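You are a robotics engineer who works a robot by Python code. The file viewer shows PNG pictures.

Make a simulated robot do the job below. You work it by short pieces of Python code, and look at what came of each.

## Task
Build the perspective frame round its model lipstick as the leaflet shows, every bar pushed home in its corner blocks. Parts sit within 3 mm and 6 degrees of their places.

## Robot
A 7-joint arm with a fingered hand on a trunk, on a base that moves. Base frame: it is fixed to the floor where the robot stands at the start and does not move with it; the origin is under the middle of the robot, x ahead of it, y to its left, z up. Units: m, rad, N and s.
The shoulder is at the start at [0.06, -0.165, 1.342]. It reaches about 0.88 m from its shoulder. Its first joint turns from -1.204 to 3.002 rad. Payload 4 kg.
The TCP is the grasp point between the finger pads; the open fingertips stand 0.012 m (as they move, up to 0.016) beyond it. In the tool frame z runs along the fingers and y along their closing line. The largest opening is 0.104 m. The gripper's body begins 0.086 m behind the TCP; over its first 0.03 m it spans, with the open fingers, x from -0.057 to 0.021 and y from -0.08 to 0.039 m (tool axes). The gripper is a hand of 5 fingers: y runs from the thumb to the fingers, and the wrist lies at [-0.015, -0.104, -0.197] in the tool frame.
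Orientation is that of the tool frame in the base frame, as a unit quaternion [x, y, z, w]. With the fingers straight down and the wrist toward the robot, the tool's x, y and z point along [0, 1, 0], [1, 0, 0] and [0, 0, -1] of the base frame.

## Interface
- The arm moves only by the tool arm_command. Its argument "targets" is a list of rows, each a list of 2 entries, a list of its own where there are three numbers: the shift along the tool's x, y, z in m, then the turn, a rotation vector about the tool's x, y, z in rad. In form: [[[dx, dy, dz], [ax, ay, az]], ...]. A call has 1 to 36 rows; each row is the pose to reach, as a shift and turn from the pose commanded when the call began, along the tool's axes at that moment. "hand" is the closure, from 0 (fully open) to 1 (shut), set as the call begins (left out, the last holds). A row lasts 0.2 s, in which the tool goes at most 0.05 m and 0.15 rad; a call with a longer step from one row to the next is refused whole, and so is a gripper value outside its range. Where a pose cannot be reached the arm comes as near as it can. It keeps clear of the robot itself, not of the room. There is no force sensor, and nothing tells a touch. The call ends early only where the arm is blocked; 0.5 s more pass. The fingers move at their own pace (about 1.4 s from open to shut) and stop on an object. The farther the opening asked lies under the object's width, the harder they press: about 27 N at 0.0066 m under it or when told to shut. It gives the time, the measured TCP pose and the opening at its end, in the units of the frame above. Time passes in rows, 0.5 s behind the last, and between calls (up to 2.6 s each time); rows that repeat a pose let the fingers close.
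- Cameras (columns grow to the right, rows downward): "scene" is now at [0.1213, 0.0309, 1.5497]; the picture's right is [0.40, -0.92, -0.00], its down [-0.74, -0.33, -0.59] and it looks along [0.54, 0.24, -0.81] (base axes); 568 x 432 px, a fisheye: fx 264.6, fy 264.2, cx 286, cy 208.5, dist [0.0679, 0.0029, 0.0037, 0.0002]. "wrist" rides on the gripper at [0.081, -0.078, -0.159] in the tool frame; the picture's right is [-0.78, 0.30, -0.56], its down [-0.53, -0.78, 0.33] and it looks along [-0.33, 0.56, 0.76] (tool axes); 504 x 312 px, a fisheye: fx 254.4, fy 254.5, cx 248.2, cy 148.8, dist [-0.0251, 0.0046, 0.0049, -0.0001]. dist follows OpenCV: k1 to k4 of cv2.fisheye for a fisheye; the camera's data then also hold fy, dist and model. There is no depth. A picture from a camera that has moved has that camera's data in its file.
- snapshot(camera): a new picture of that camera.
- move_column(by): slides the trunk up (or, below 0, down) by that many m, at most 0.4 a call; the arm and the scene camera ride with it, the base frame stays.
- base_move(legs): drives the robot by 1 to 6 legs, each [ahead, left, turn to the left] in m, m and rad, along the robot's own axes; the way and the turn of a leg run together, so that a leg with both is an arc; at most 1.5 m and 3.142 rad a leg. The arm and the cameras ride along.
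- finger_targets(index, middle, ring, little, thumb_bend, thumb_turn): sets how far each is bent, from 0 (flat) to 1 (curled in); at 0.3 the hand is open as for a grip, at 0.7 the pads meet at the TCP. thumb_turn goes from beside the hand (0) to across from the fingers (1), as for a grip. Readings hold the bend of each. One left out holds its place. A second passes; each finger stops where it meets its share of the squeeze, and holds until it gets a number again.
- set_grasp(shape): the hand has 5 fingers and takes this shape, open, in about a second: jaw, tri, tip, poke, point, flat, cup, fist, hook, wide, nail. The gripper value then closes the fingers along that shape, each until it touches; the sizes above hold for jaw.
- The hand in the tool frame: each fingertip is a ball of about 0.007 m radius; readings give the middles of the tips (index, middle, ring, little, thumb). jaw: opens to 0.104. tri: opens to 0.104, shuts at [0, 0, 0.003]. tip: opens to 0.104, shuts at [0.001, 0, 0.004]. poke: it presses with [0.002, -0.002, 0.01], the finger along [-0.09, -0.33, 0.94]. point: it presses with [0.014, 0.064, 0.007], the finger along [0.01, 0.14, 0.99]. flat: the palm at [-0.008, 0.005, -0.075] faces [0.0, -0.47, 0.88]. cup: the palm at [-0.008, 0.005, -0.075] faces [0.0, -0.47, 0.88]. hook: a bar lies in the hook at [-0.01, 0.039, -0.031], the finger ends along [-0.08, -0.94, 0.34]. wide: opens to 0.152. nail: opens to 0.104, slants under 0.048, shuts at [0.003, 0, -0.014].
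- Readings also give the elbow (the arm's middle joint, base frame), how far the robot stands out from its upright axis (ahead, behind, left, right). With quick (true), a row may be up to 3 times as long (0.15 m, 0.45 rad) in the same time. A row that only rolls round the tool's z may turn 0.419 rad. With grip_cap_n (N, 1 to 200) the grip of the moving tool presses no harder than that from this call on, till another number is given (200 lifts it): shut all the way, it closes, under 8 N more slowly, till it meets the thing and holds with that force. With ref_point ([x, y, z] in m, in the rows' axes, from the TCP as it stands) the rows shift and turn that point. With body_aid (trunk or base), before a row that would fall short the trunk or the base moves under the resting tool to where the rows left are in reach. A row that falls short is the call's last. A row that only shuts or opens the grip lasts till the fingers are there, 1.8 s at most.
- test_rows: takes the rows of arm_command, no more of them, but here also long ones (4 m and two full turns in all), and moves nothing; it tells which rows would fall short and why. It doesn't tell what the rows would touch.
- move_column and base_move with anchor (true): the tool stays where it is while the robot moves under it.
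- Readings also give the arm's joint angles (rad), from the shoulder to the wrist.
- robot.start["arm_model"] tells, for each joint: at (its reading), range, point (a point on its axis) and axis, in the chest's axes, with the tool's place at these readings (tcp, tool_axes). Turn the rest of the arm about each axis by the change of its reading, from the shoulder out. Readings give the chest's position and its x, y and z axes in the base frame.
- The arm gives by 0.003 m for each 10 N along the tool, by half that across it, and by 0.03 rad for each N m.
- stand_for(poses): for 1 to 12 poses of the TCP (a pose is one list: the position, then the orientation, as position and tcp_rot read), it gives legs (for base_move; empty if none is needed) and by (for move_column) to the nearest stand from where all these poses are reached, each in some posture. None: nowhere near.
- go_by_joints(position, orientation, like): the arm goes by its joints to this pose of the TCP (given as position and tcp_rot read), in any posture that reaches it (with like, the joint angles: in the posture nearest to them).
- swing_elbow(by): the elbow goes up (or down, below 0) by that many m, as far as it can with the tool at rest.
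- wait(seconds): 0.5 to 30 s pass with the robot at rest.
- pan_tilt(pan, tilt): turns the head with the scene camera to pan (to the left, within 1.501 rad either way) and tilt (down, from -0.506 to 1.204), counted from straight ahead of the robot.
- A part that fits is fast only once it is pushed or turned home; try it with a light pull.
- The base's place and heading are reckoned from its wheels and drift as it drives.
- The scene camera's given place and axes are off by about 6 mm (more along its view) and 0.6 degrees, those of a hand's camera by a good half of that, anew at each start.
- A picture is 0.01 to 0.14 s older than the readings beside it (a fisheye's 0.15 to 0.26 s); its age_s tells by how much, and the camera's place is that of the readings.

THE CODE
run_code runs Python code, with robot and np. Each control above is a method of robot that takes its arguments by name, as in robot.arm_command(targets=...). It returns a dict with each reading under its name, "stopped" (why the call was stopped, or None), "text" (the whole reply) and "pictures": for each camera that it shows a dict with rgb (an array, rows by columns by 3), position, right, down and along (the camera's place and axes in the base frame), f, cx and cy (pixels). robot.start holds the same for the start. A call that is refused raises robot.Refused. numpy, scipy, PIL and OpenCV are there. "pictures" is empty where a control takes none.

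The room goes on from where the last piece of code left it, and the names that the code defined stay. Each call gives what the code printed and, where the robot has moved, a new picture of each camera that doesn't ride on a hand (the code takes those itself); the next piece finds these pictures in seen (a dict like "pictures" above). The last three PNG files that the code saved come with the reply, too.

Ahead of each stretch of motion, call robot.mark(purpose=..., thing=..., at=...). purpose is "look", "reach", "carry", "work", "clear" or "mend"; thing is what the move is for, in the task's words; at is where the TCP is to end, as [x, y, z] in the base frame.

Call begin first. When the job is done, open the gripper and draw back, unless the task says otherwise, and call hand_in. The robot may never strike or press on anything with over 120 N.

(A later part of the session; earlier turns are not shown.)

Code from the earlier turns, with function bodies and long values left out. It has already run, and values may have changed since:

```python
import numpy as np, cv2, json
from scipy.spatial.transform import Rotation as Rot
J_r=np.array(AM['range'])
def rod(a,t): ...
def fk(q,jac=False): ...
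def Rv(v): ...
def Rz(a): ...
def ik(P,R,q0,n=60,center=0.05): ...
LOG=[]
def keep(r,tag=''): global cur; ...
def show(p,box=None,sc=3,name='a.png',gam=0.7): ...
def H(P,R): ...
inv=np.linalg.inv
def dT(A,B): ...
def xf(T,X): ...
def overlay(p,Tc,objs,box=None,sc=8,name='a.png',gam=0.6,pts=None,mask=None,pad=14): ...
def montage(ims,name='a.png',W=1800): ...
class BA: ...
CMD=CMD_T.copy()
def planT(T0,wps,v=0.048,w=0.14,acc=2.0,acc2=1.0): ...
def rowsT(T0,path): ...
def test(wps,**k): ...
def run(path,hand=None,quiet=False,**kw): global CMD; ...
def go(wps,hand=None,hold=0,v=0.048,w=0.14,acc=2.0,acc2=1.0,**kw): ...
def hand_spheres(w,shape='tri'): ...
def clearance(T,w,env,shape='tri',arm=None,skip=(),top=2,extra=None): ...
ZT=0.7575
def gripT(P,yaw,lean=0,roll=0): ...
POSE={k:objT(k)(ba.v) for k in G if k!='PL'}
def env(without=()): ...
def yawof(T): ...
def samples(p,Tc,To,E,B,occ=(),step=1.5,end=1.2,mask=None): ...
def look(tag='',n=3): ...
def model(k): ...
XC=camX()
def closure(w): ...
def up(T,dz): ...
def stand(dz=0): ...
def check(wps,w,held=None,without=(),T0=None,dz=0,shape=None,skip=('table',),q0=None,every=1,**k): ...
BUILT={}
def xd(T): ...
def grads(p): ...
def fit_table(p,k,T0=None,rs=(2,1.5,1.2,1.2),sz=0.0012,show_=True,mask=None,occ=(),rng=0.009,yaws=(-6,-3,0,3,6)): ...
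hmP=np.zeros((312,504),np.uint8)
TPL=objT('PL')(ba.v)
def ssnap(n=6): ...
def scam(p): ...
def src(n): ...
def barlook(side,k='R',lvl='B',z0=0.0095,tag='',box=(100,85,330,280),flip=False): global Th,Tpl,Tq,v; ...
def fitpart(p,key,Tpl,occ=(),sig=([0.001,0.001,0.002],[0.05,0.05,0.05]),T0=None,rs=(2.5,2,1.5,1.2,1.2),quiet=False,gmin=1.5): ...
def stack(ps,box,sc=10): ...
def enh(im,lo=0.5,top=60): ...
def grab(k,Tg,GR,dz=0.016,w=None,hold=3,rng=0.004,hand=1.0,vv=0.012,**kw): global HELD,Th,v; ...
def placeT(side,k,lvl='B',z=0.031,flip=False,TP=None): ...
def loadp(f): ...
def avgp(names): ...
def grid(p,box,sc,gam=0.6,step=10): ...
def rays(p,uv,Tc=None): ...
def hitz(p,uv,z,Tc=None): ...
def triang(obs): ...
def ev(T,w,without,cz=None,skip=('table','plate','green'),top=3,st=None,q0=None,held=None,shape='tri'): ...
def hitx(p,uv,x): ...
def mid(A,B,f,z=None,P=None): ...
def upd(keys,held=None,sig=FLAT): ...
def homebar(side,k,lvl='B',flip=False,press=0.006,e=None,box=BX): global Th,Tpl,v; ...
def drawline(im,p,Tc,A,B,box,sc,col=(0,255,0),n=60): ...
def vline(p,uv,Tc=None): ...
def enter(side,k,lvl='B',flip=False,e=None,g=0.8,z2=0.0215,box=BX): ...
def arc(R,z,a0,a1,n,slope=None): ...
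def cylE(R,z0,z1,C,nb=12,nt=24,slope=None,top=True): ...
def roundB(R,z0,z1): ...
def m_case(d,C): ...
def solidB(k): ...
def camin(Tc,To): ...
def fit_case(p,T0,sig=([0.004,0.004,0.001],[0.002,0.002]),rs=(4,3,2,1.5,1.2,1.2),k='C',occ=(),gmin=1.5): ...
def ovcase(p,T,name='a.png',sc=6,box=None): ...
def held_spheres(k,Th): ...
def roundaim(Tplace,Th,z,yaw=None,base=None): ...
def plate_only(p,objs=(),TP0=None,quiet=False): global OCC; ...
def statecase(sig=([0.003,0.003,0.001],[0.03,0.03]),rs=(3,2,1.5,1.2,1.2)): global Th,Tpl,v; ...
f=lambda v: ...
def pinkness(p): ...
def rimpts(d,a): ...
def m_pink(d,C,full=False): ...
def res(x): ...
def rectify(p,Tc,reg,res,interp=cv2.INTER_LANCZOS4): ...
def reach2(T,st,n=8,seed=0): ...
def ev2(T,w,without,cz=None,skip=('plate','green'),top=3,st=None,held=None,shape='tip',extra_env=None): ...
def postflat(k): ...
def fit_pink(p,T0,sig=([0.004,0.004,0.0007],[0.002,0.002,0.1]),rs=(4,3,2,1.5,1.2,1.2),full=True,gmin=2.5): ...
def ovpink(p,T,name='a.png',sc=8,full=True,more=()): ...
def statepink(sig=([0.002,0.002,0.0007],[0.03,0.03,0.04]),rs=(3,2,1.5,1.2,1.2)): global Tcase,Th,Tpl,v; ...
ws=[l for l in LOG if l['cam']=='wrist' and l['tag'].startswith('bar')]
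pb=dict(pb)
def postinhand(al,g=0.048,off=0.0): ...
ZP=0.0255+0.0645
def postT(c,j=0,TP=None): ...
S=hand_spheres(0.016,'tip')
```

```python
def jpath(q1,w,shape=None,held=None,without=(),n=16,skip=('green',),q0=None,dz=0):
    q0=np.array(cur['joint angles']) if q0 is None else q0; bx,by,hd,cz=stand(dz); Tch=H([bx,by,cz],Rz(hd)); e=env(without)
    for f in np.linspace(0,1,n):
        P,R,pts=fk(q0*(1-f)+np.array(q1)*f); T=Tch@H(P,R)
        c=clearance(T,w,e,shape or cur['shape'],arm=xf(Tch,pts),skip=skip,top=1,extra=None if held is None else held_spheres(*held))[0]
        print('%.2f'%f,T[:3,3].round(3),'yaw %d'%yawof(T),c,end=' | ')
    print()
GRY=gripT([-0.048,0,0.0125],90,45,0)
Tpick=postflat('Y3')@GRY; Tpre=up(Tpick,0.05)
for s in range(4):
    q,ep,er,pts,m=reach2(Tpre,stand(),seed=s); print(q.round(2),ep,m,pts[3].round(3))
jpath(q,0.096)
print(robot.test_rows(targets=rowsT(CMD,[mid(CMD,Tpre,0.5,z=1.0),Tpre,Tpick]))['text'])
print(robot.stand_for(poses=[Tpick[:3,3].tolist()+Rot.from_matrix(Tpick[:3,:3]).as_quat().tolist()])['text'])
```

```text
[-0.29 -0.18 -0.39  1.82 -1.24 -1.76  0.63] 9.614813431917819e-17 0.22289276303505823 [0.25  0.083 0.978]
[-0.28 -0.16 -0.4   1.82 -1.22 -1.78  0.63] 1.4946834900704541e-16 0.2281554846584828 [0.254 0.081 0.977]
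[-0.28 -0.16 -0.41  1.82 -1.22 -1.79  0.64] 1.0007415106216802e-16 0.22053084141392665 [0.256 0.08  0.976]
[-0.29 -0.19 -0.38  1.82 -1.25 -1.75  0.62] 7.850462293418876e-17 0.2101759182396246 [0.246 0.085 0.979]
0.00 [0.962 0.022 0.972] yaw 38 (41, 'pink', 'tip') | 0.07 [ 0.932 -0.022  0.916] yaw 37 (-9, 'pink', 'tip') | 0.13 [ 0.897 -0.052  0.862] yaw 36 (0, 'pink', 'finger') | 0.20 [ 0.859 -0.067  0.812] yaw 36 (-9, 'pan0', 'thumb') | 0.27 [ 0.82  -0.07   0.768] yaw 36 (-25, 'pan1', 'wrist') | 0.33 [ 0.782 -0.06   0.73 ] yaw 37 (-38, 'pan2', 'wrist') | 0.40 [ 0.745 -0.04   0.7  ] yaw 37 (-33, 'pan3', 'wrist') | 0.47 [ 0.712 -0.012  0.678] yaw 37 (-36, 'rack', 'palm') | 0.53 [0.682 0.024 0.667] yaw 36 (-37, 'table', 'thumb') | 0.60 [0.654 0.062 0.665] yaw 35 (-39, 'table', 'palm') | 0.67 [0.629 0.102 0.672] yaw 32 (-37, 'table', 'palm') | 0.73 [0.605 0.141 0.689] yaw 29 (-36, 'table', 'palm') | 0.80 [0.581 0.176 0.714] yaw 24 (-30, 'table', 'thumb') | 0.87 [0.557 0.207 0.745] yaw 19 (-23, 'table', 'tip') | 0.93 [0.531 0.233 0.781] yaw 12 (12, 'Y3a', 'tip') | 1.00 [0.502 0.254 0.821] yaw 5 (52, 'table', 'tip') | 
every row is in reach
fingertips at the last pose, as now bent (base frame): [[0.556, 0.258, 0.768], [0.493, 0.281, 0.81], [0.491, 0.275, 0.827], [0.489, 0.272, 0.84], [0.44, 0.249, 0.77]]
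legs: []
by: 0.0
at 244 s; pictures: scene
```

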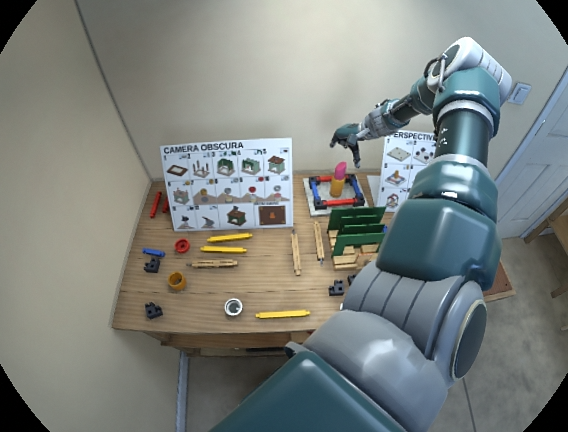

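```python
def selfmotion(dz,q=None,T=None,step=0.02):
    q=np.array(cur['joint angles']) if q is None else q.copy(); bx,by,hd,cz=stand(); Tch=H([bx,by,cz],Rz(hd)); P0,R0,pts=fk(q); z0=pts[3,2]; out=[]
    for i in range(400):
        p,r,pts,J=fk(q,True); n=np.linalg.svd(J)[2][-1]
        d=fk(q+1e-3*n)[2][3,2]-pts[3,2]; n*=np.sign(d*dz); q=q+step*n
        q,_,_,pts=ik(P0,R0,q,n=3,center=0); out.append((q.copy(),xf(Tch,pts)[3]))
        if abs(pts[3,2]-z0)>=abs(dz): break
    return out
sm=selfmotion(-0.35)
for q,e in sm[::12]: print(q.round(2),e.round(3))
M1=mid(CMD,Tpre,0.3,P=[0.80,0.06,0.97]); M2=mid(CMD,Tpre,0.8,P=[0.58,0.20,0.90])
wp=[M1,M2,Tpre]
check(wp,0.06,skip=('green',))
for dz in (-0.15,-0.25):
    q=selfmotion(dz)[-1][0]; check(wp,0.06,skip=('green',),q0=q)
```

```text
[-0.71  1.99 -0.39  1.27  0.58  0.29  1.45] [ 0.644 -0.061  1.39 ]
[-0.67  1.95 -0.37  1.27  0.4   0.27  1.59] [ 0.64  -0.072  1.385]
[-0.63  1.92 -0.35  1.27  0.21  0.25  1.73] [ 0.636 -0.081  1.379]
[-0.6   1.88 -0.34  1.27  0.03  0.25  1.87] [ 0.633 -0.089  1.374]
[-0.56  1.85 -0.33  1.27 -0.16  0.25  2.02] [ 0.629 -0.097  1.368]
[-0.52  1.82 -0.32  1.27 -0.35  0.26  2.16] [ 0.625 -0.104  1.361]
[-0.46  1.78 -0.31  1.27 -0.53  0.28  2.3 ] [ 0.621 -0.112  1.353]
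[-0.39  1.74 -0.32  1.27 -0.71  0.31  2.43] [ 0.617 -0.12   1.343]
[-0.29  1.7  -0.36  1.27 -0.88  0.34  2.54] [ 0.612 -0.128  1.332]
[-0.13  1.66 -0.46  1.27 -1.01  0.38  2.61] [ 0.607 -0.135  1.321]
[ 0.04  1.64 -0.59  1.27 -1.08  0.4   2.65] [ 0.604 -0.138  1.314]
[ 0.22  1.62 -0.75  1.27 -1.12  0.42  2.67] [ 0.603 -0.14   1.31 ]
[ 0.4   1.61 -0.91  1.27 -1.15  0.43  2.68] [ 0.602 -0.142  1.307]
[ 0.57  1.61 -1.07  1.27 -1.17  0.44  2.69] [ 0.601 -0.143  1.304]
[ 0.75  1.61 -1.23  1.27 -1.19  0.44  2.7 ] [ 0.6   -0.143  1.302]
[ 0.92  1.61 -1.4   1.27 -1.2   0.45  2.7 ] [ 0.599 -0.144  1.301]
[ 1.09  1.6  -1.56  1.27 -1.21  0.46  2.71] [ 0.599 -0.145  1.299]
[ 1.27  1.61 -1.73  1.27 -1.23  0.46  2.71] [ 0.598 -0.145  1.297]
[ 1.44  1.61 -1.89  1.27 -1.24  0.47  2.72] [ 0.597 -0.146  1.296]
[ 1.62  1.61 -2.06  1.27 -1.25  0.48  2.72] [ 0.597 -0.146  1.294]
[ 1.79  1.61 -2.22  1.27 -1.27  0.48  2.73] [ 0.596 -0.147  1.291]
[ 1.97  1.62 -2.38  1.27 -1.29  0.5   2.73] [ 0.595 -0.148  1.288]
[ 2.15  1.63 -2.53  1.27 -1.32  0.51  2.74] [ 0.593 -0.149  1.283]
[ 2.17  1.64 -2.55  1.27 -1.33  0.51  2.75] [ 0.593 -0.15   1.283]
[ 2.17  1.64 -2.55  1.27 -1.33  0.51  2.75] [ 0.593 -0.15   1.283]
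[ 2.17  1.64 -2.55  1.27 -1.33  0.51  2.75] [ 0.593 -0.15   1.283]
[ 2.17  1.64 -2.55  1.27 -1.33  0.51  2.75] [ 0.593 -0.15   1.283]
[ 2.17  1.64 -2.55  1.27 -1.33  0.51  2.75] [ 0.593 -0.15   1.283]
[ 2.17  1.64 -2.55  1.27 -1.33  0.51  2.75] [ 0.593 -0.15   1.283]
[ 2.17  1.64 -2.55  1.27 -1.33  0.51  2.75] [ 0.593 -0.15   1.283]
[ 2.17  1.64 -2.55  1.27 -1.33  0.51  2.75] [ 0.593 -0.15   1.283]
[ 2.17  1.64 -2.55  1.27 -1.33  0.51  2.75] [ 0.593 -0.15   1.283]
[ 2.17  1.64 -2.55  1.27 -1.33  0.51  2.75] [ 0.593 -0.15   1.283]
[ 2.17  1.64 -2.55  1.27 -1.33  0.51  2.75] [ 0.593 -0.15   1.283]
0:31 pink/tip | 1:30 pink/tip | 2:43 pink/tip | 3:69 pan0/tip | 4:65 pan1/tip | 5:63 pan0/tip | 6:55 pan3/tip | 7:74 pan3/tip | 8:97 pan3/curled | 9:121 wp2/tip !22 | 10:109 wp2/tip !58 | 11:82 Y3a/tip !31 | 12:57 Y3a/tip | 13:47 Y3a/tip | 14:45 Y3a/tip | joint margin 0.02 [-0.2  -0.   -0.55  1.82 -1.06 -1.95  0.72]
0:31 pink/tip | 1:30 pink/tip !3 | 2:43 pink/tip !7 | 3:69 pan0/tip | 4:65 pan1/tip !24 | 5:63 pan0/tip !60 | 6:55 pan3/tip !97 | 7:74 pan3/tip !132 | 8:97 pan3/curled !160 | 9:121 wp2/tip !194 | 10:109 wp2/tip !232 | 11:82 Y3a/tip !274 | 12:57 Y3a/tip !312 | 13:47 Y3a/tip !333 | 14:45 Y3a/tip !338 | joint margin 0.02 [ 2.68  2.55 -2.55  2.49 -2.84  1.84  2.98]
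0:31 pink/tip | 1:30 pink/tip !3 | 2:43 pink/tip !7 | 3:69 pan0/tip | 4:65 pan1/tip !24 | 5:63 pan0/tip !60 | 6:55 pan3/tip !97 | 7:74 pan3/tip !132 | 8:97 pan3/curled !160 | 9:121 wp2/tip !194 | 10:109 wp2/tip !232 | 11:82 Y3a/tip !274 | 12:57 Y3a/tip !312 | 13:47 Y3a/tip !333 | 14:45 Y3a/tip !338 | joint margin 0.02 [ 2.68  2.55 -2.55  2.49 -2.84  1.84  2.98]
at 244 s; pictures: none, as the robot has not moved
```

```python
def simq(wps,T0=None,q0=None,dz=0,center=0.02,w=None,held=None,without=(),skip=('green',),shape=None,**k):
    path=planT(CMD if T0 is None else T0,wps,**k); q=np.array(cur['joint angles']) if q0 is None else q0; bx,by,hd,cz=stand(dz); Tch=H([bx,by,cz],Rz(hd)); Q=[];E=[];C=[]; e=env(without)
    for T in path:
        Tc=inv(Tch)@T; q,ep,er,pts=ik(Tc[:3,3],Tc[:3,:3],q,n=14 if center else 5,center=center); Q.append(q); E.append(ep+er*0.1)
        if w is not None: C.append(clearance(T,w,e,shape or cur['shape'],arm=xf(Tch,pts),skip=skip,top=1,extra=None if held is None else held_spheres(*held))[0][0])
    Q=np.array(Q); return Q,np.array(E),np.minimum(Q-J_r[:,0],J_r[:,1]-Q).min(1),np.array(C)
Q,E,M,_=simq(wp,center=0); print(Q.round(2)); print(M.round(2))
rng=np.random.default_rng(0); res_=[]
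for i in range(150):
    a=mid(CMD,Tpre,rng.uniform(0,0.9),P=[rng.uniform(0.76,0.88),rng.uniform(0.0,0.16),rng.uniform(0.945,0.98)])
    b=mid(CMD,Tpre,rng.uniform(0.5,1),P=[rng.uniform(0.56,0.72),rng.uniform(0.12,0.32),rng.uniform(0.83,0.92)])
    Q,E,M,_=simq([a,b,Tpre],center=0); res_.append((M.min()-E.max()*10,len(Q),a,b,Q[-1]))
res_.sort(key=lambda r:-r[0])
for r in res_[:6]: print(round(r[0],2),r[1],r[2][:3,3].round(3),yawof(r[2]).round(),r[3][:3,3].round(3),yawof(r[3]).round(),r[4].round(2))
```

```text
[[-0.67  1.97 -0.41  1.3   0.6   0.26  1.42]
 [-0.51  1.96 -0.51  1.44  0.61  0.12  1.37]
 [-0.23  1.94 -0.67  1.67  0.6  -0.13  1.3 ]
 [ 0.03  1.91 -0.83  1.88  0.52 -0.4   1.32]
 [ 0.11  1.89 -0.88  2.06  0.43 -0.65  1.4 ]
 [ 0.1   1.81 -0.84  2.2   0.39 -0.94  1.43]
 [ 0.08  1.63 -0.78  2.29  0.35 -1.26  1.4 ]
 [ 0.09  1.4  -0.75  2.34  0.27 -1.58  1.33]
 [ 0.13  1.15 -0.81  2.35  0.14 -1.86  1.26]
 [ 0.19  0.94 -0.91  2.31  0.   -1.99  1.22]
 [ 0.21  0.73 -0.98  2.23 -0.15 -1.99  1.18]
 [ 0.16  0.54 -0.98  2.1  -0.33 -1.99  1.11]
 [ 0.05  0.35 -0.89  1.95 -0.57 -1.99  0.99]
 [-0.07  0.18 -0.75  1.84 -0.81 -1.99  0.86]
 [-0.14  0.09 -0.65  1.82 -0.94 -1.99  0.79]]
[0.48 0.6  0.63 0.63 0.45 0.31 0.22 0.17 0.14 0.02 0.02 0.02 0.02 0.02
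 0.02]
-0.4 16 [0.874 0.05  0.971] 25.0 [0.683 0.124 0.842] 17.0 [-0.16  0.06 -0.61  1.82 -0.98 -1.99  0.76]
-0.45 16 [0.831 0.054 0.956] 20.0 [0.658 0.242 0.864] 13.0 [-0.16  0.06 -0.61  1.82 -0.99 -1.99  0.76]
-0.47 15 [0.804 0.097 0.946] 22.0 [0.646 0.242 0.837] 19.0 [-0.15  0.08 -0.63  1.82 -0.96 -1.99  0.78]
-0.47 16 [0.844 0.022 0.956] 21.0 [0.704 0.188 0.852] 10.0 [-0.16  0.06 -0.61  1.82 -0.99 -1.99  0.76]
-0.48 17 [0.778 0.042 0.968] 11.0 [0.568 0.174 0.863] 9.0 [-0.17  0.04 -0.59  1.82 -1.   -1.99  0.75]
-0.49 15 [0.799 0.095 0.957] 21.0 [0.702 0.165 0.886] 15.0 [-0.16  0.06 -0.61  1.82 -0.99 -1.99  0.76]
at 244 s; pictures: none, as the robot has not moved
```

```python
for al in (0,10,20,30):
    GRY=gripT([-0.052,0,0.0135],90,al,0); Tpick=postflat('Y3')@GRY; Tpre=up(Tpick,0.05)
    a=mid(CMD,Tpre,0.3,P=[0.80,0.07,0.96]); b=mid(CMD,Tpre,0.8,P=[0.62,0.22,0.85])
    Q,E,M,C=simq([a,b,Tpre,Tpick],center=0,w=0.05,without=['Y3']); print(al,len(Q),M.round(2),E.max().round(3),Q[-1].round(2),C)
```

```text
0 16 [0.48 0.61 0.65 0.69 0.54 0.42 0.34 0.28 0.25 0.24 0.24 0.24 0.27 0.29
 0.33 0.34] 0.0 [ 0.29  0.81 -1.46  2.09 -0.17 -1.67  2.13] [29 28 43 63 53 56 50 59 70 80 80 68 53 28  8  3]
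10 16 [0.48 0.61 0.65 0.69 0.53 0.4  0.32 0.27 0.25 0.26 0.27 0.25 0.15 0.14
 0.18 0.19] 0.0 [ 0.23  0.7  -1.33  2.04 -0.14 -1.82  1.92] [29 28 43 63 53 56 50 64 74 81 80 68 52 28  8  3]
20 16 [0.48 0.61 0.65 0.68 0.51 0.39 0.31 0.27 0.27 0.29 0.23 0.09 0.02 0.02
 0.04 0.05] 0.008 [ 0.19  0.59 -1.23  1.95 -0.16 -1.95  1.72] [29 28 42 64 54 56 50 70 79 81 79 67 52 28  8  3]
30 16 [0.48 0.61 0.64 0.66 0.49 0.38 0.31 0.28 0.29 0.24 0.08 0.02 0.02 0.02
 0.02 0.02] 0.049 [ 0.09  0.44 -1.05  1.85 -0.33 -1.99  1.44] [29 28 42 64 54 56 50 71 84 81 79 67 52 28  8  3]
at 244 s; pictures: none, as the robot has not moved
```

```python
GRY=gripT([-0.052,0,0.0135],90,20,0); Tpick=postflat('Y3')@GRY; Tpre=up(Tpick,0.04)
a=mid(CMD,Tpre,0.3,P=[0.80,0.07,0.96]); b=mid(CMD,Tpre,0.8,P=[0.60,0.22,0.85])
wp=[a,b,Tpre]
if test(wp+[Tpick]):
    robot.mark(purpose='reach',thing='first yellow post',at=Tpick[:3,3].tolist())
    go(wp,hand=closure(0.034),hold=1); print(cur['fingertips'])
    v=look('pre Y3',n=5); Tp=fit_table(v,'Y3'); show(v,name='b.png',sc=3)
```

```text
16 rows: ok
t 249.7 P [0.4989, 0.2585, 0.8116] yaw 5.2 z [ 0.03  -0.339 -0.94 ] w 0.0339 q [-0.003, 0.517, -0.946, 2.091, -0.363, -2.007, 1.433] elb [0.4625, -0.0083, 0.9969] chest z 1.3005  
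   meas-cmd mm [-2.6  0.2 -0.2] deg [0.11 0.11 0.1 ]
[[-0.0006, 0.024, 0.0042], [-0.009, -0.0043, -0.0467], [-0.0252, -0.0077, -0.0548], [-0.0362, -0.0094, -0.0619], [0.0003, -0.0254, 0.0027]]
Y3 moved [ 3.7  0.3 -0.2  0.  -0.  -0.7] sd [0.57 0.57 0.87] [(139, 140, 0.1)]
at 250 s; pictures: scene, a.png, b.png
```

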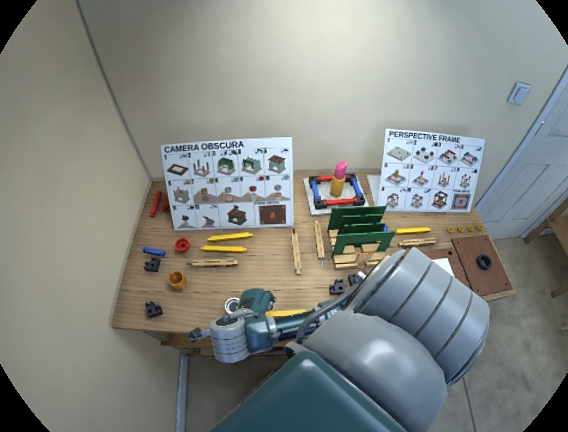

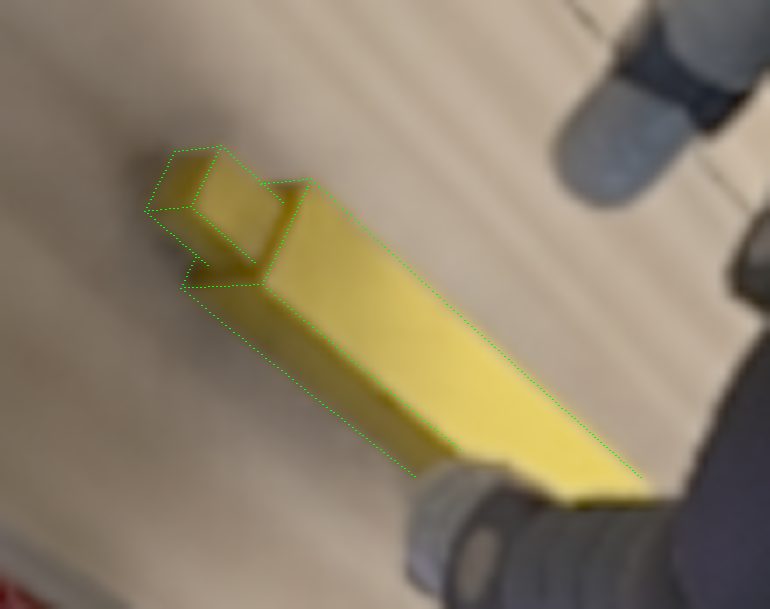

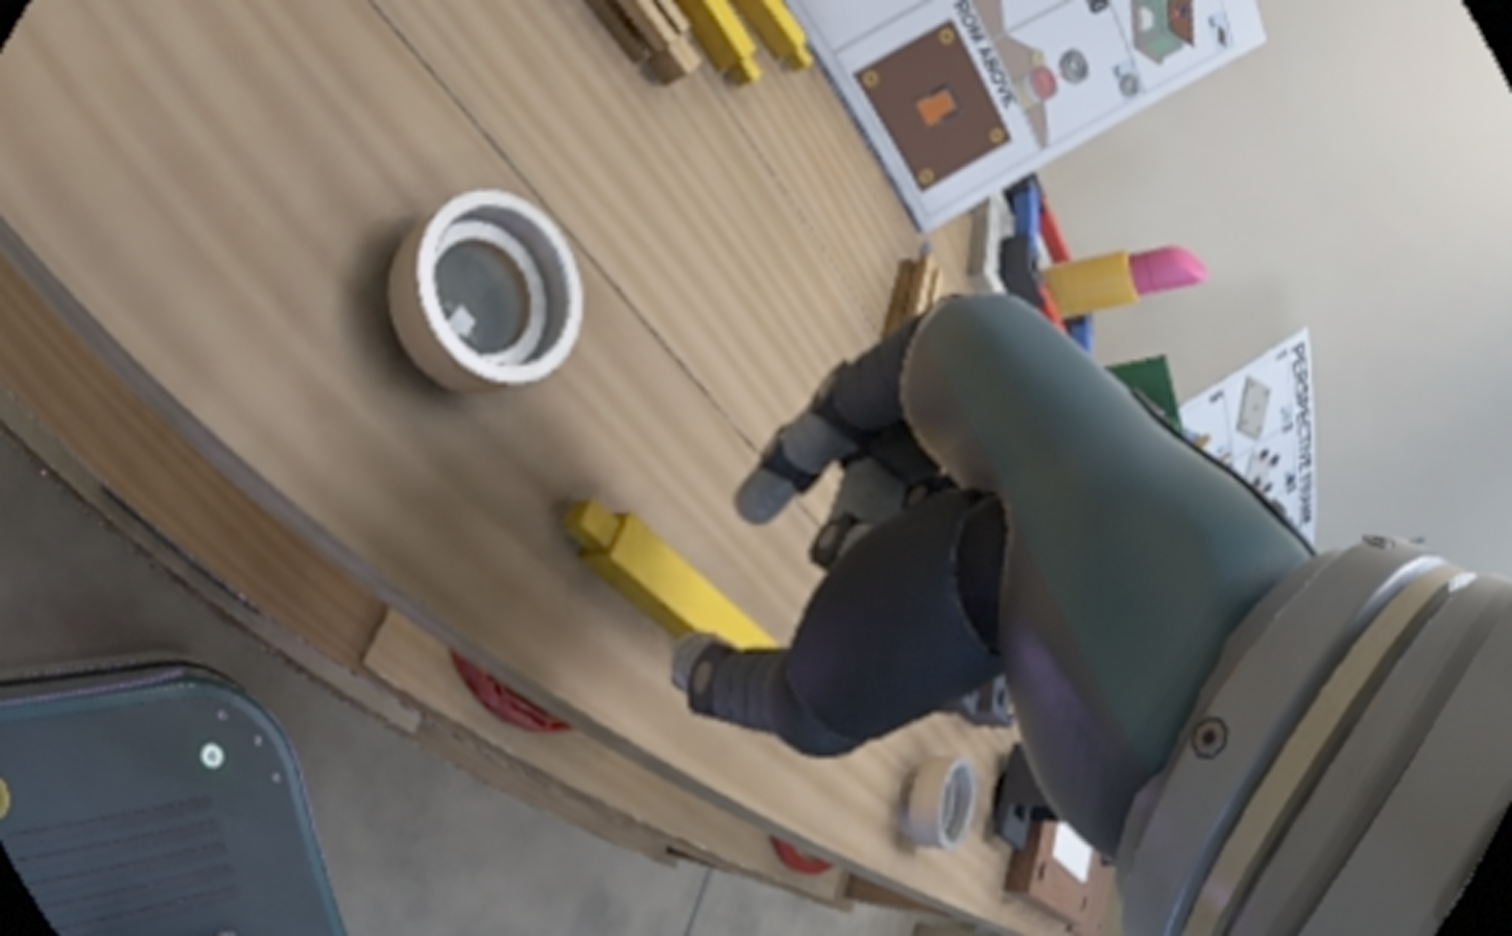

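```python
def flatof(T):
    a=T[:3,2]*(-1 if T[1,2]>0 else 1); return H(T[:3,3]-[0,0,0.00776],Rz(np.degrees(np.arctan2(a[1],a[0]))))
R_UP=np.array([[0,0,-1],[0,1,0],[1,0,0.]])   # post frame (z toward the gripped left end) in the flat frame
GRY=gripT([-0.052,0.0005,0.014],90,20,-2.6)
Fl=flatof(CMD@Tp); Tg=Fl@GRY; print('to go',dT(Tg,CMD).round(1))
wp=[(up(Tg,0.014),0.02),(Tg,0.01)]
if test(wp):
    go(wp,acc=1,acc2=1,hold=1)
    v=look('down Y3',n=5); Tp2=fit_table(v,'Y3',T0=v['T']@inv(CMD)@Fl@H([0,0,0.00776],R_UP),rng=0.004,yaws=(-2,0,2),sz=0.001)
    print(xd(inv(flatof(CMD@Tp2))@CMD),cur['fingertips'])
```

```text
to go [  7.7  -0.3 -39.4   0.2  -2.4   0.2]
6 rows: ok
t 251.0 P [0.5057, 0.2597, 0.7745] yaw 5.2 z [ 0.067 -0.337 -0.939] w 0.0341 q [-0.019, 0.501, -0.962, 1.957, -0.41, -1.899, 1.491] elb [0.4533, -0.0068, 0.994] chest z 1.2999  
   meas-cmd mm [-3.5  1.7  2.1] deg [-0.    0.24 -0.07]
Y3 moved [-2.2  0.1  0.4 -0.  -0.  -0. ] sd [0.31 0.47 0.39] [(153, 164, 0.2)]
[-51.76   2.68  13.61  -0.66 159.96   3.63] [[-0.0006, 0.024, 0.0042], [-0.009, -0.0043, -0.0467], [-0.0252, -0.0077, -0.0548], [-0.0362, -0.0094, -0.0619], [0.0003, -0.0254, 0.0027]]
at 251 s; pictures: scene, a.png
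```

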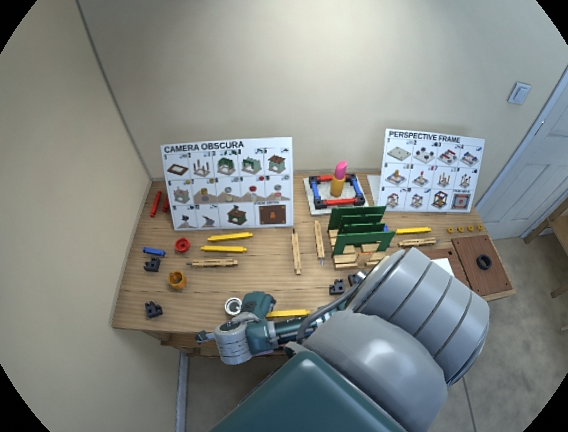

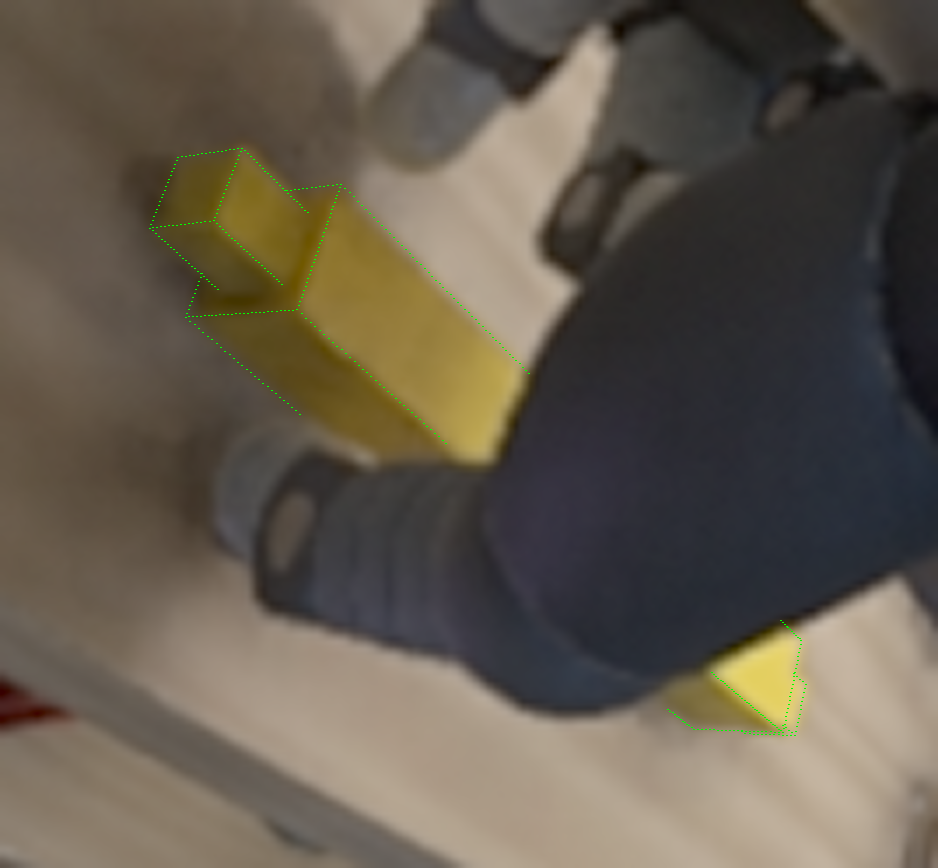

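```python
Fl=flatof(CMD@Tp2); Tg=CMD.copy(); Tg[:3,3]+=Fl[:3,1]*(-0.002)
run([mid(CMD,Tg,0.5),Tg,Tg,Tg,Tg],hand=1.0,grip_cap_n=2); print(cur['fingertips'],cur['bend'])
v=look('grip Y3',n=5); Th=fit_table(v,'Y3',T0=v['T']@inv(CMD)@Fl@H([0,0,0.00776],R_UP),rng=0.004,yaws=(-2,0,2),sz=0.001)
print(xd(inv(flatof(CMD@Th))@CMD))
```

```text
t 253.2 P [0.5043, 0.2577, 0.7726] yaw 5.3 z [ 0.069 -0.339 -0.938] w 0.0104 q [-0.023, 0.499, -0.963, 1.958, -0.414, -1.901, 1.492] elb [0.4533, -0.0068, 0.994] chest z 1.2993  
   meas-cmd mm [-2.9 -0.2  0.2] deg [-0.08  0.16 -0.05]
[[0.0014, 0.0103, 0.0038], [-0.0089, -0.0045, -0.0495], [-0.0251, -0.0067, -0.058], [-0.0373, -0.0086, -0.065], [-0.0011, -0.0179, 0.003]] [0.66, 0.95, 0.97, 0.98, 0.63, 1.0]
Y3 moved [-1.  -0.8  0.5 -0.  -0.   1.2] sd [0.31 0.47 0.39] [(143, 154, 0.21)]
[-52.43   2.82  13.14   1.01 159.94   3.34]
at 253 s; pictures: scene, a.png
```

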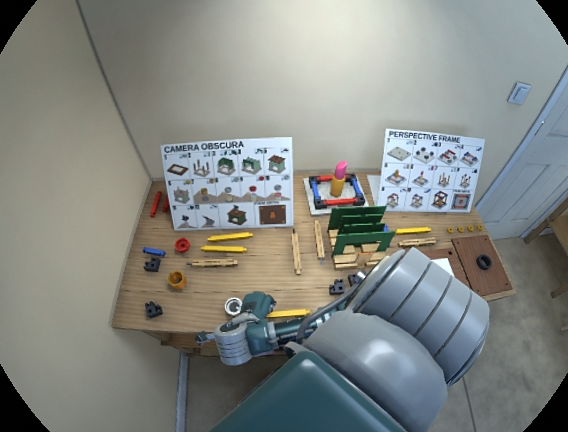

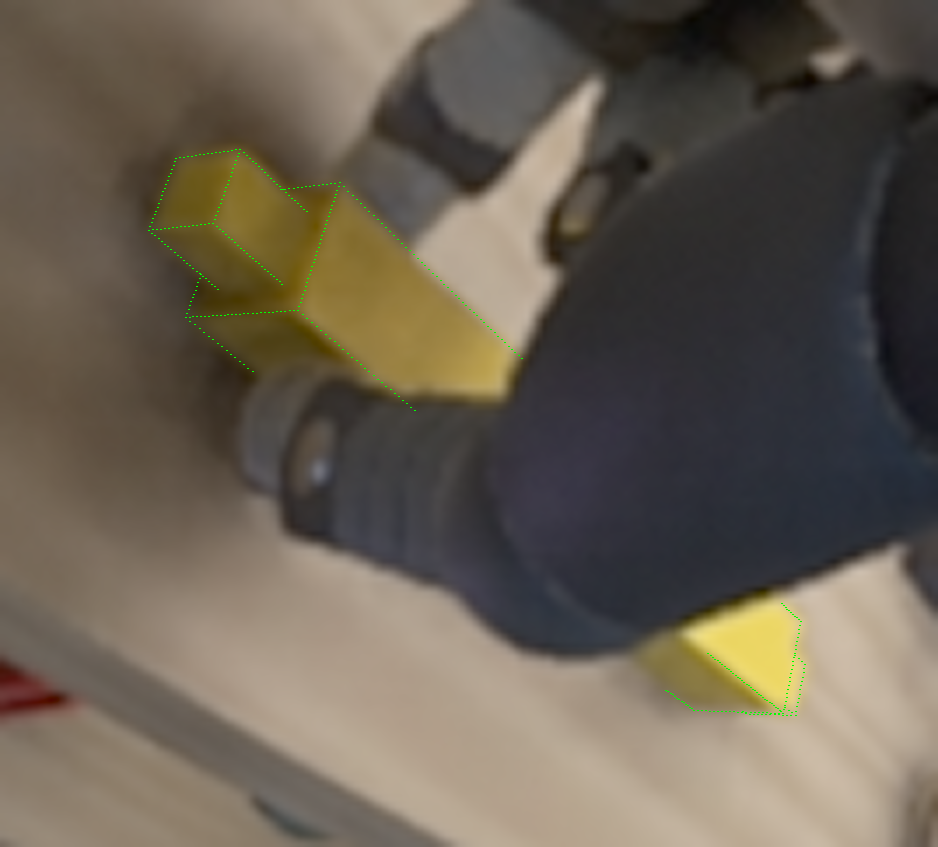

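```python
HELD='Y3'; POSE.pop('Y3',None)
Fl=flatof(CMD@Th); PG=np.array([0.0002,-0.0038,0.0034]); T00=CMD.copy()
def arcT(Fl,T0,th,dlean,PG,lift=0):
    """tool pose with the pinch point on the post raised to th deg about its foot; the hand's lean changed by dlean"""
    g=xf(inv(Fl)@T0,PG[None])[0]; R=rod([0,1,0],np.radians(th))
    C=np.array([[0.0645,0,0],[0.0763,0,0.0033],[0.0763,0,0.0122]]); piv=C[1] if th>15.6 else C[0]
    p=R@(g-piv)+np.array([piv[0],0,0]); p[2]-=min(0,((C-piv)@R.T)[:,2].min()); p[2]+=lift
    Rt=Fl[:3,:3]@rod([0,1,0],np.radians(-dlean))@Fl[:3,:3].T@T0[:3,:3]
    return H(xf(Fl,p[None])[0]-Rt@PG,Rt)
wp=[arcT(Fl,T00,t,-t*0.35,PG) for t in (8,16,24)]
print([ (w_[:3,3].round(3),w_[:3,2].round(2)) for w_ in wp])
if test(wp,v=0.02):
    robot.mark(purpose='carry',thing='first yellow post: raise it upright',at=wp[-1][:3,3].tolist())
    go(wp,v=0.02,acc=1,acc2=1,hold=1); print(cur['fingertips'])
    v=look('raise Y3',n=5); show(v,(150,130,350,290),sc=6)
```

```text
[(array([0.507, 0.255, 0.788]), array([ 0.07, -0.29, -0.95])), (array([0.508, 0.251, 0.804]), array([ 0.06, -0.24, -0.97])), (array([0.509, 0.244, 0.821]), array([ 0.06, -0.2 , -0.98]))]
6 rows: ok
t 254.7 P [0.5077, 0.2442, 0.8204] yaw 4.9 z [ 0.057 -0.202 -0.978] w 0.0105 q [-0.108, 0.621, -0.901, 2.199, -0.401, -1.878, 1.534] elb [0.4637, -0.0523, 1.0176] chest z 1.2993  
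   meas-cmd mm [-0.9  0.4 -0.2] deg [-0.27  0.01 -0.08]
[[0.0014, 0.0103, 0.0038], [-0.0089, -0.0045, -0.0495], [-0.0254, -0.0071, -0.0587], [-0.0373, -0.0086, -0.065], [-0.0011, -0.0179, 0.003]]
at 255 s; pictures: scene, a.png
```

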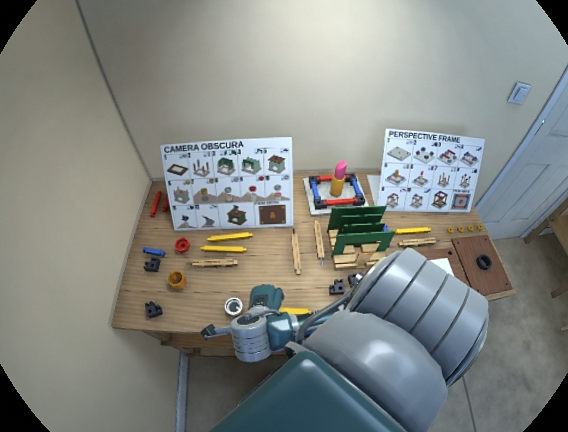

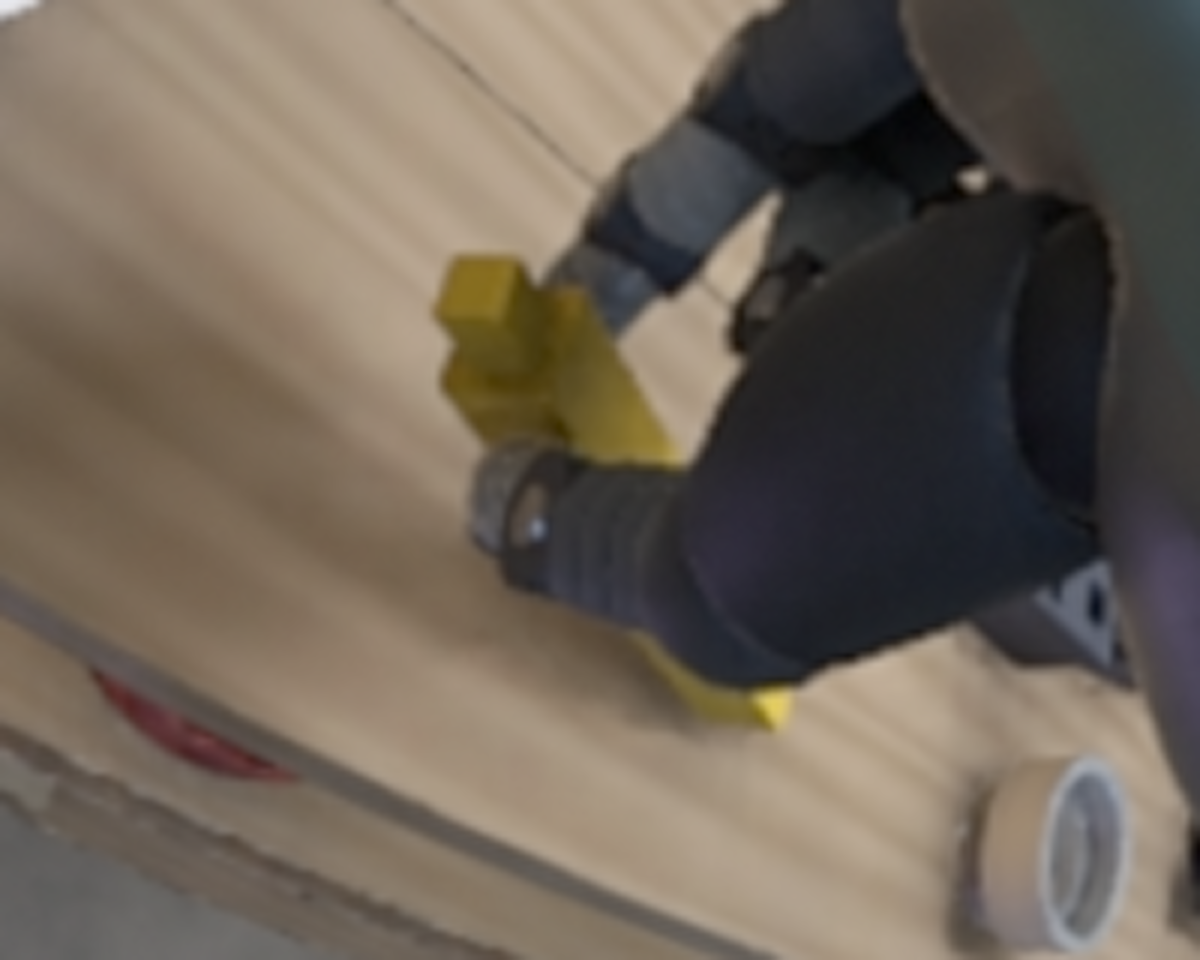

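```python
def Ry(a): return rod([0,1,0],np.radians(a))
def piv(Th,a,PG=PG): return H(PG,np.eye(3))@H([0,0,0],Ry(a))@H(-PG,np.eye(3))@Th
def alpha(Th): z=Th[:3,2]; return 90-np.degrees(np.arctan2(z[0],-z[2]))
def edgescore(p,T,k='Y',mask=None):
    E,B=model(k); gx,gy=grads(p); I,Tt,uv,tg=samples(p,XC,T,E,B,(),step=1.5,mask=hmP if mask is None else mask)
    U=uv[None].astype(np.float32); d=cv2.remap(gx,U[...,0],U[...,1],cv2.INTER_LINEAR)[0]*(-tg[:,1:2])+cv2.remap(gy,U[...,0],U[...,1],cv2.INTER_LINEAR)[0]*tg[:,0:1]
    return np.sqrt(np.linalg.norm(d,axis=1)).mean()
def fitpost(p,Th,a0,a1,sig=(0.0015,0.04),quiet=False):
    s=[(edgescore(p,piv(Th,a)),a) for a in np.arange(a0,a1+.1,1.0)]; a=max(s)[1]; T=piv(Th,a)
    # refine about the pinch point
    E,B=model('Y'); c=xf(inv(T),PG[None])[0]; T1=T@H(c,np.eye(3))
    b=BA(); b.add('o',np.zeros(6),np.r_[np.broadcast_to(sig[0],3),np.broadcast_to(sig[1],3)])
    f=lambda v:H(T1[:3,3]+T1[:3,:3]@v['o'][:3],T1[:3,:3]@Rv(v['o'][3:]))@H(-c,np.eye(3))
    b.edge(p,['o'],lambda v:XC,f,lambda v:(E,B),mask=hmP,gmin=1.5); b.solve((3,2,1.5,1.2,1.2)); T=f(b.v)
    if not quiet: print('pivot',a,'then mm',(b.v['o'][:3]*1e3).round(1),'deg',np.degrees(b.v['o'][3:]).round(2),'sd',(b.sd('o')[:3]*1e3).round(2),np.degrees(b.sd('o')[3:]).round(2),b.stats(),'alpha %.1f'%alpha(T),'pinch in post',(xf(inv(T),PG[None])[0]*1e3).round(1))
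    return T
print(alpha(Th),alpha(piv(Th,10)))
Th1=fitpost(v,Th,-5,25); W=v['T']@Th1; print('incline',np.degrees(np.arcsin(W[2,2])),'foot z',(xf(W,np.array([[0,0,-0.0763]]))[0,2]-ZT)*1e3)
overlay(v,XC,[(Th1,*model('Y'))],box=(190,150,320,270),sc=8,mask=hmP)
```

```text
20.025335167018426 30.025335167018426
pivot 17.0 then mm [-0.7  0.8 -1. ] deg [-0.16 -0.48 -0.07] sd [0.47 0.51 0.81] [0.62 0.54 0.9 ] [(88, 103, 0.19)] alpha 36.5 pinch in post [ 2.6 -1.7 52.4]
incline 24.6716943699855 foot z 2.3874853810569308
at 255 s; pictures: a.png
```

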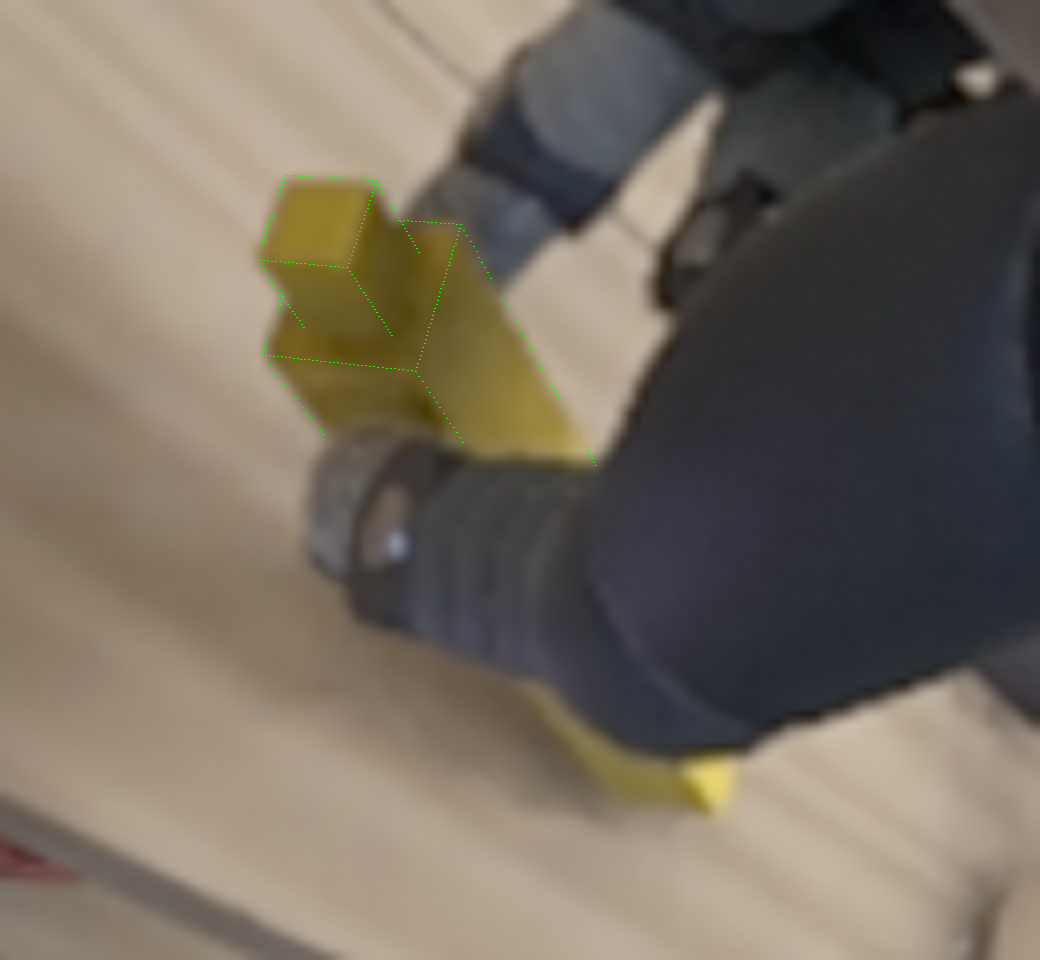

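```python
def GT(P,yaw,lean=0,roll=0): return gripT(P,yaw,lean,roll)
print(xd(inv(GT(CMD[:3,3],5,11.6,-2.6))@CMD))
wp=[GT([0.53,0.228,0.85],-3,8,-2.6),GT([0.57,0.215,0.885],-18,8,-2.6),GT([0.64,0.20,0.925],-18,8,-2.6)]
Q,E,M,C=simq(wp,center=0,w=0.016,v=0.025); print(Q.round(2),M.round(2),C)
test(wp,v=0.025)
```

```text
[-0.    0.    0.    0.28 -0.02  0.52]
[[-0.11  0.63 -0.88  2.21 -0.39 -1.87  1.54]
 [-0.12  0.65 -0.85  2.23 -0.37 -1.89  1.56]
 [-0.14  0.66 -0.79  2.27 -0.34 -1.92  1.59]
 [-0.13  0.67 -0.72  2.3  -0.3  -1.97  1.61]
 [-0.13  0.65 -0.63  2.31 -0.26 -1.99  1.61]
 [-0.12  0.63 -0.54  2.32 -0.24 -1.99  1.58]
 [-0.12  0.63 -0.46  2.32 -0.21 -1.99  1.52]
 [-0.11  0.64 -0.39  2.32 -0.18 -1.99  1.47]
 [-0.1   0.65 -0.33  2.31 -0.14 -1.99  1.43]
 [-0.1   0.65 -0.29  2.31 -0.13 -1.99  1.39]
 [-0.1   0.64 -0.28  2.31 -0.14 -1.99  1.38]] [0.13 0.12 0.09 0.03 0.02 0.02 0.02 0.02 0.02 0.02 0.02] [ 53  61  76  91 105 113 117 125 122 119 118]
11 rows: ok
at 255 s; pictures: scene
```

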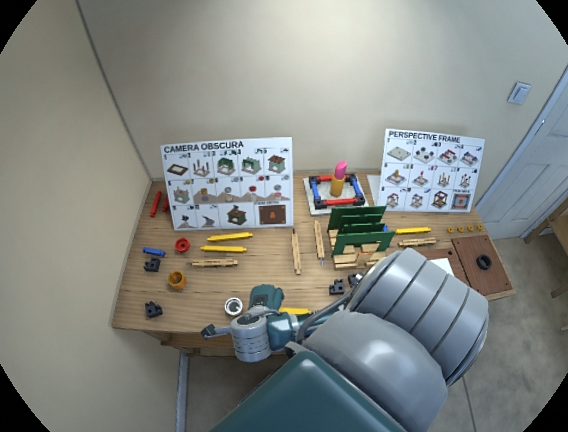

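```python
wp=[GT([0.53,0.228,0.85],-3,5,-2.6),GT([0.575,0.215,0.885],-15,0,-2.6),GT([0.68,0.205,0.93],-12,4,-2.6)]
Q,E,M,C=simq(wp,center=0,w=0.016,v=0.025); print(M.round(2),Q[-1].round(2))
if test(wp,v=0.025):
    robot.mark(purpose='carry',thing='first yellow post: raise it upright',at=wp[-1][:3,3].tolist())
    go(wp,v=0.025,hold=2); print(cur['fingertips'])
    v=look('hang Y3',n=5); Th2=fitpost(v,Th1,0,70); W=v['T']@Th2; print('incline',np.degrees(np.arcsin(W[2,2])),'foot z',(xf(W,np.array([[0,0,-0.0763]]))[0,2]-ZT)*1e3)
    montage([overlay(v,XC,[(Th2,*model('Y'))],box=(170,150,300,270),sc=7,mask=hmP,name=None),show(v,(170,150,300,270),7,None,0.7)],'a.png')
```

```text
[0.14 0.14 0.14 0.12 0.11 0.1  0.1  0.11 0.13 0.14 0.15 0.15] [-0.06  0.9  -0.32  2.27  0.12 -1.85  1.54]
12 rows: ok
t 257.5 P [0.6786, 0.2051, 0.9302] yaw -12.0 z [ 0.03  -0.081 -0.996] w 0.0105 q [-0.052, 0.89, -0.333, 2.283, 0.106, -1.869, 1.531] elb [0.5334, -0.0847, 1.0784] chest z 1.2994  
   meas-cmd mm [-1.4  0.1  0.2] deg [-0.21 -0.01 -0.2 ]
[[0.0014, 0.0103, 0.0038], [-0.0089, -0.0045, -0.0495], [-0.0254, -0.0071, -0.0587], [-0.0373, -0.0086, -0.065], [-0.0011, -0.0179, 0.003]]
pivot 29.0 then mm [ 1.  -0.4 -0.7] deg [-2.2   0.42 -0.41] sd [0.07 0.43 0.94] [0.15 0.07 0.47] [(168, 170, 0.16)] alpha 65.9 pinch in post [ 1.6 -1.3 53.2]
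incline 61.7485828795328 foot z 53.308921731506366
at 258 s; pictures: scene, a.png
```

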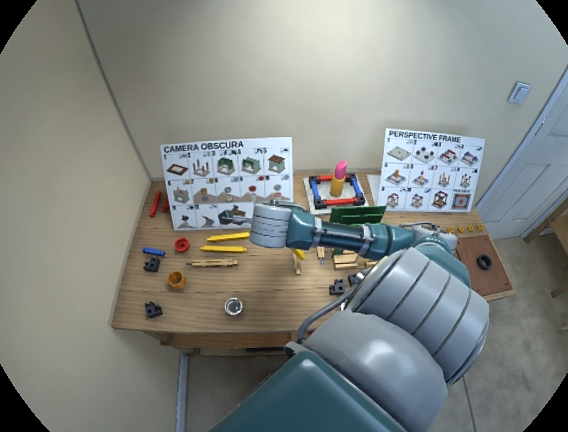

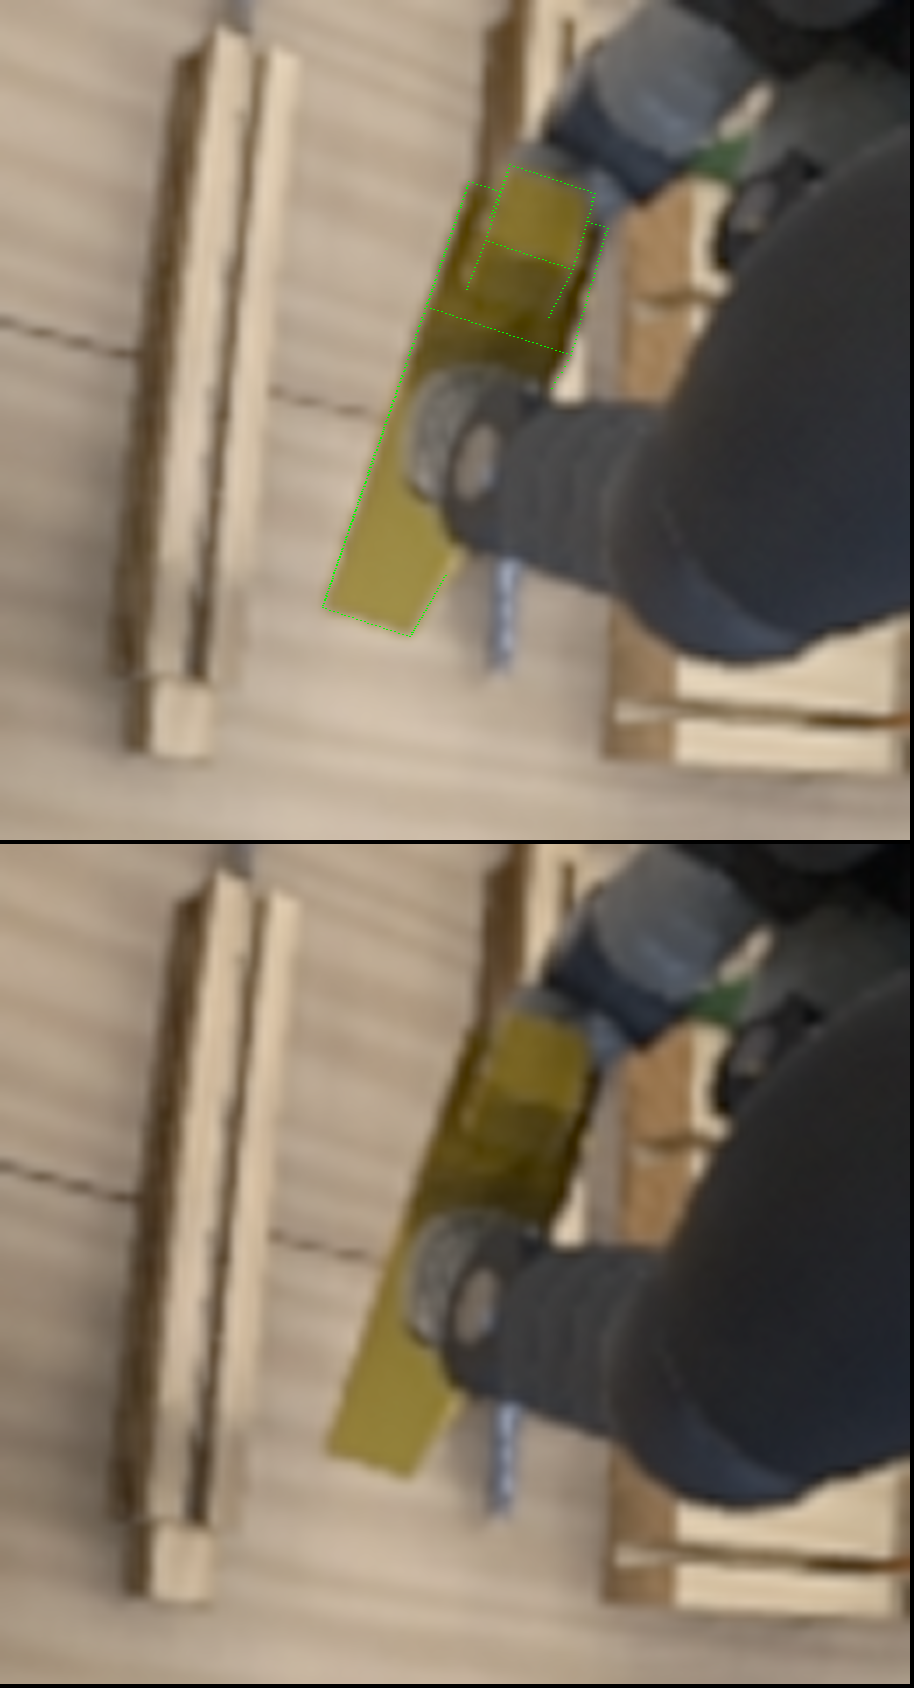

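```python
Th=Th2
def placeY(c,z,yaw,TP=None,Th_=None):
    Ts=[postT(c,j,TP)@H([0,0,z],np.eye(3))@inv(Th if Th_ is None else Th_) for j in range(4)]; j=int(np.argmin([abs((yawof(T)-yaw+180)%360-180) for T in Ts])); return Ts[j],j
for yw in (7,-82):
    T,j=placeY('FL',0.0,yw); print(j,T[:3,3].round(3),ev2(T,0.03,[],skip=('plate','green','table'),top=3))
Thov,JY=placeY('FL',0.022,7)
a=mid(CMD,Thov,0.7,P=[0.80,0.145,0.96]); b=up(Thov,0.012); b[0,3]-=0.04
wp=[a,b,Thov]
check(wp,0.016,held=('Y',Th),skip=('table','green')); test(wp)
```

```text
1 [1.011 0.102 0.922] ('yaw 5 err 0/0 marg 0.92', [0.3, 1.0, 0.1, 1.0, 1.2, -0.8, 0.1], [(26, 'back', 'finger'), (31, 'pink', 'curled'), (71, 'case', 'curled')])
0 [1.005 0.102 0.922] ('yaw -84 err 0/0 marg 0.54', [0.6, 0.4, 0.4, 1.0, -0.6, -1.5, 1.9], [(7, 'CO', 'wrist'), (33, 'pink', 'curled'), (57, 'back', 'camera')])
0:32 wp2/held | 1:36 wp2/held | 2:43 wp2/held | 3:49 wp3/held | 4:49 wp3/held | 5:34 BNLa/held | 6:24 BNLa/held | 7:18 UBlefta/held | 8:13 UBlefta/held | 9:9 BFLa/held | 10:8 BFLa/held | joint margin 0.18 [ 0.24  1.15 -0.16  1.    1.45 -0.68  0.23]
11 rows: ok
at 258 s; pictures: scene
```

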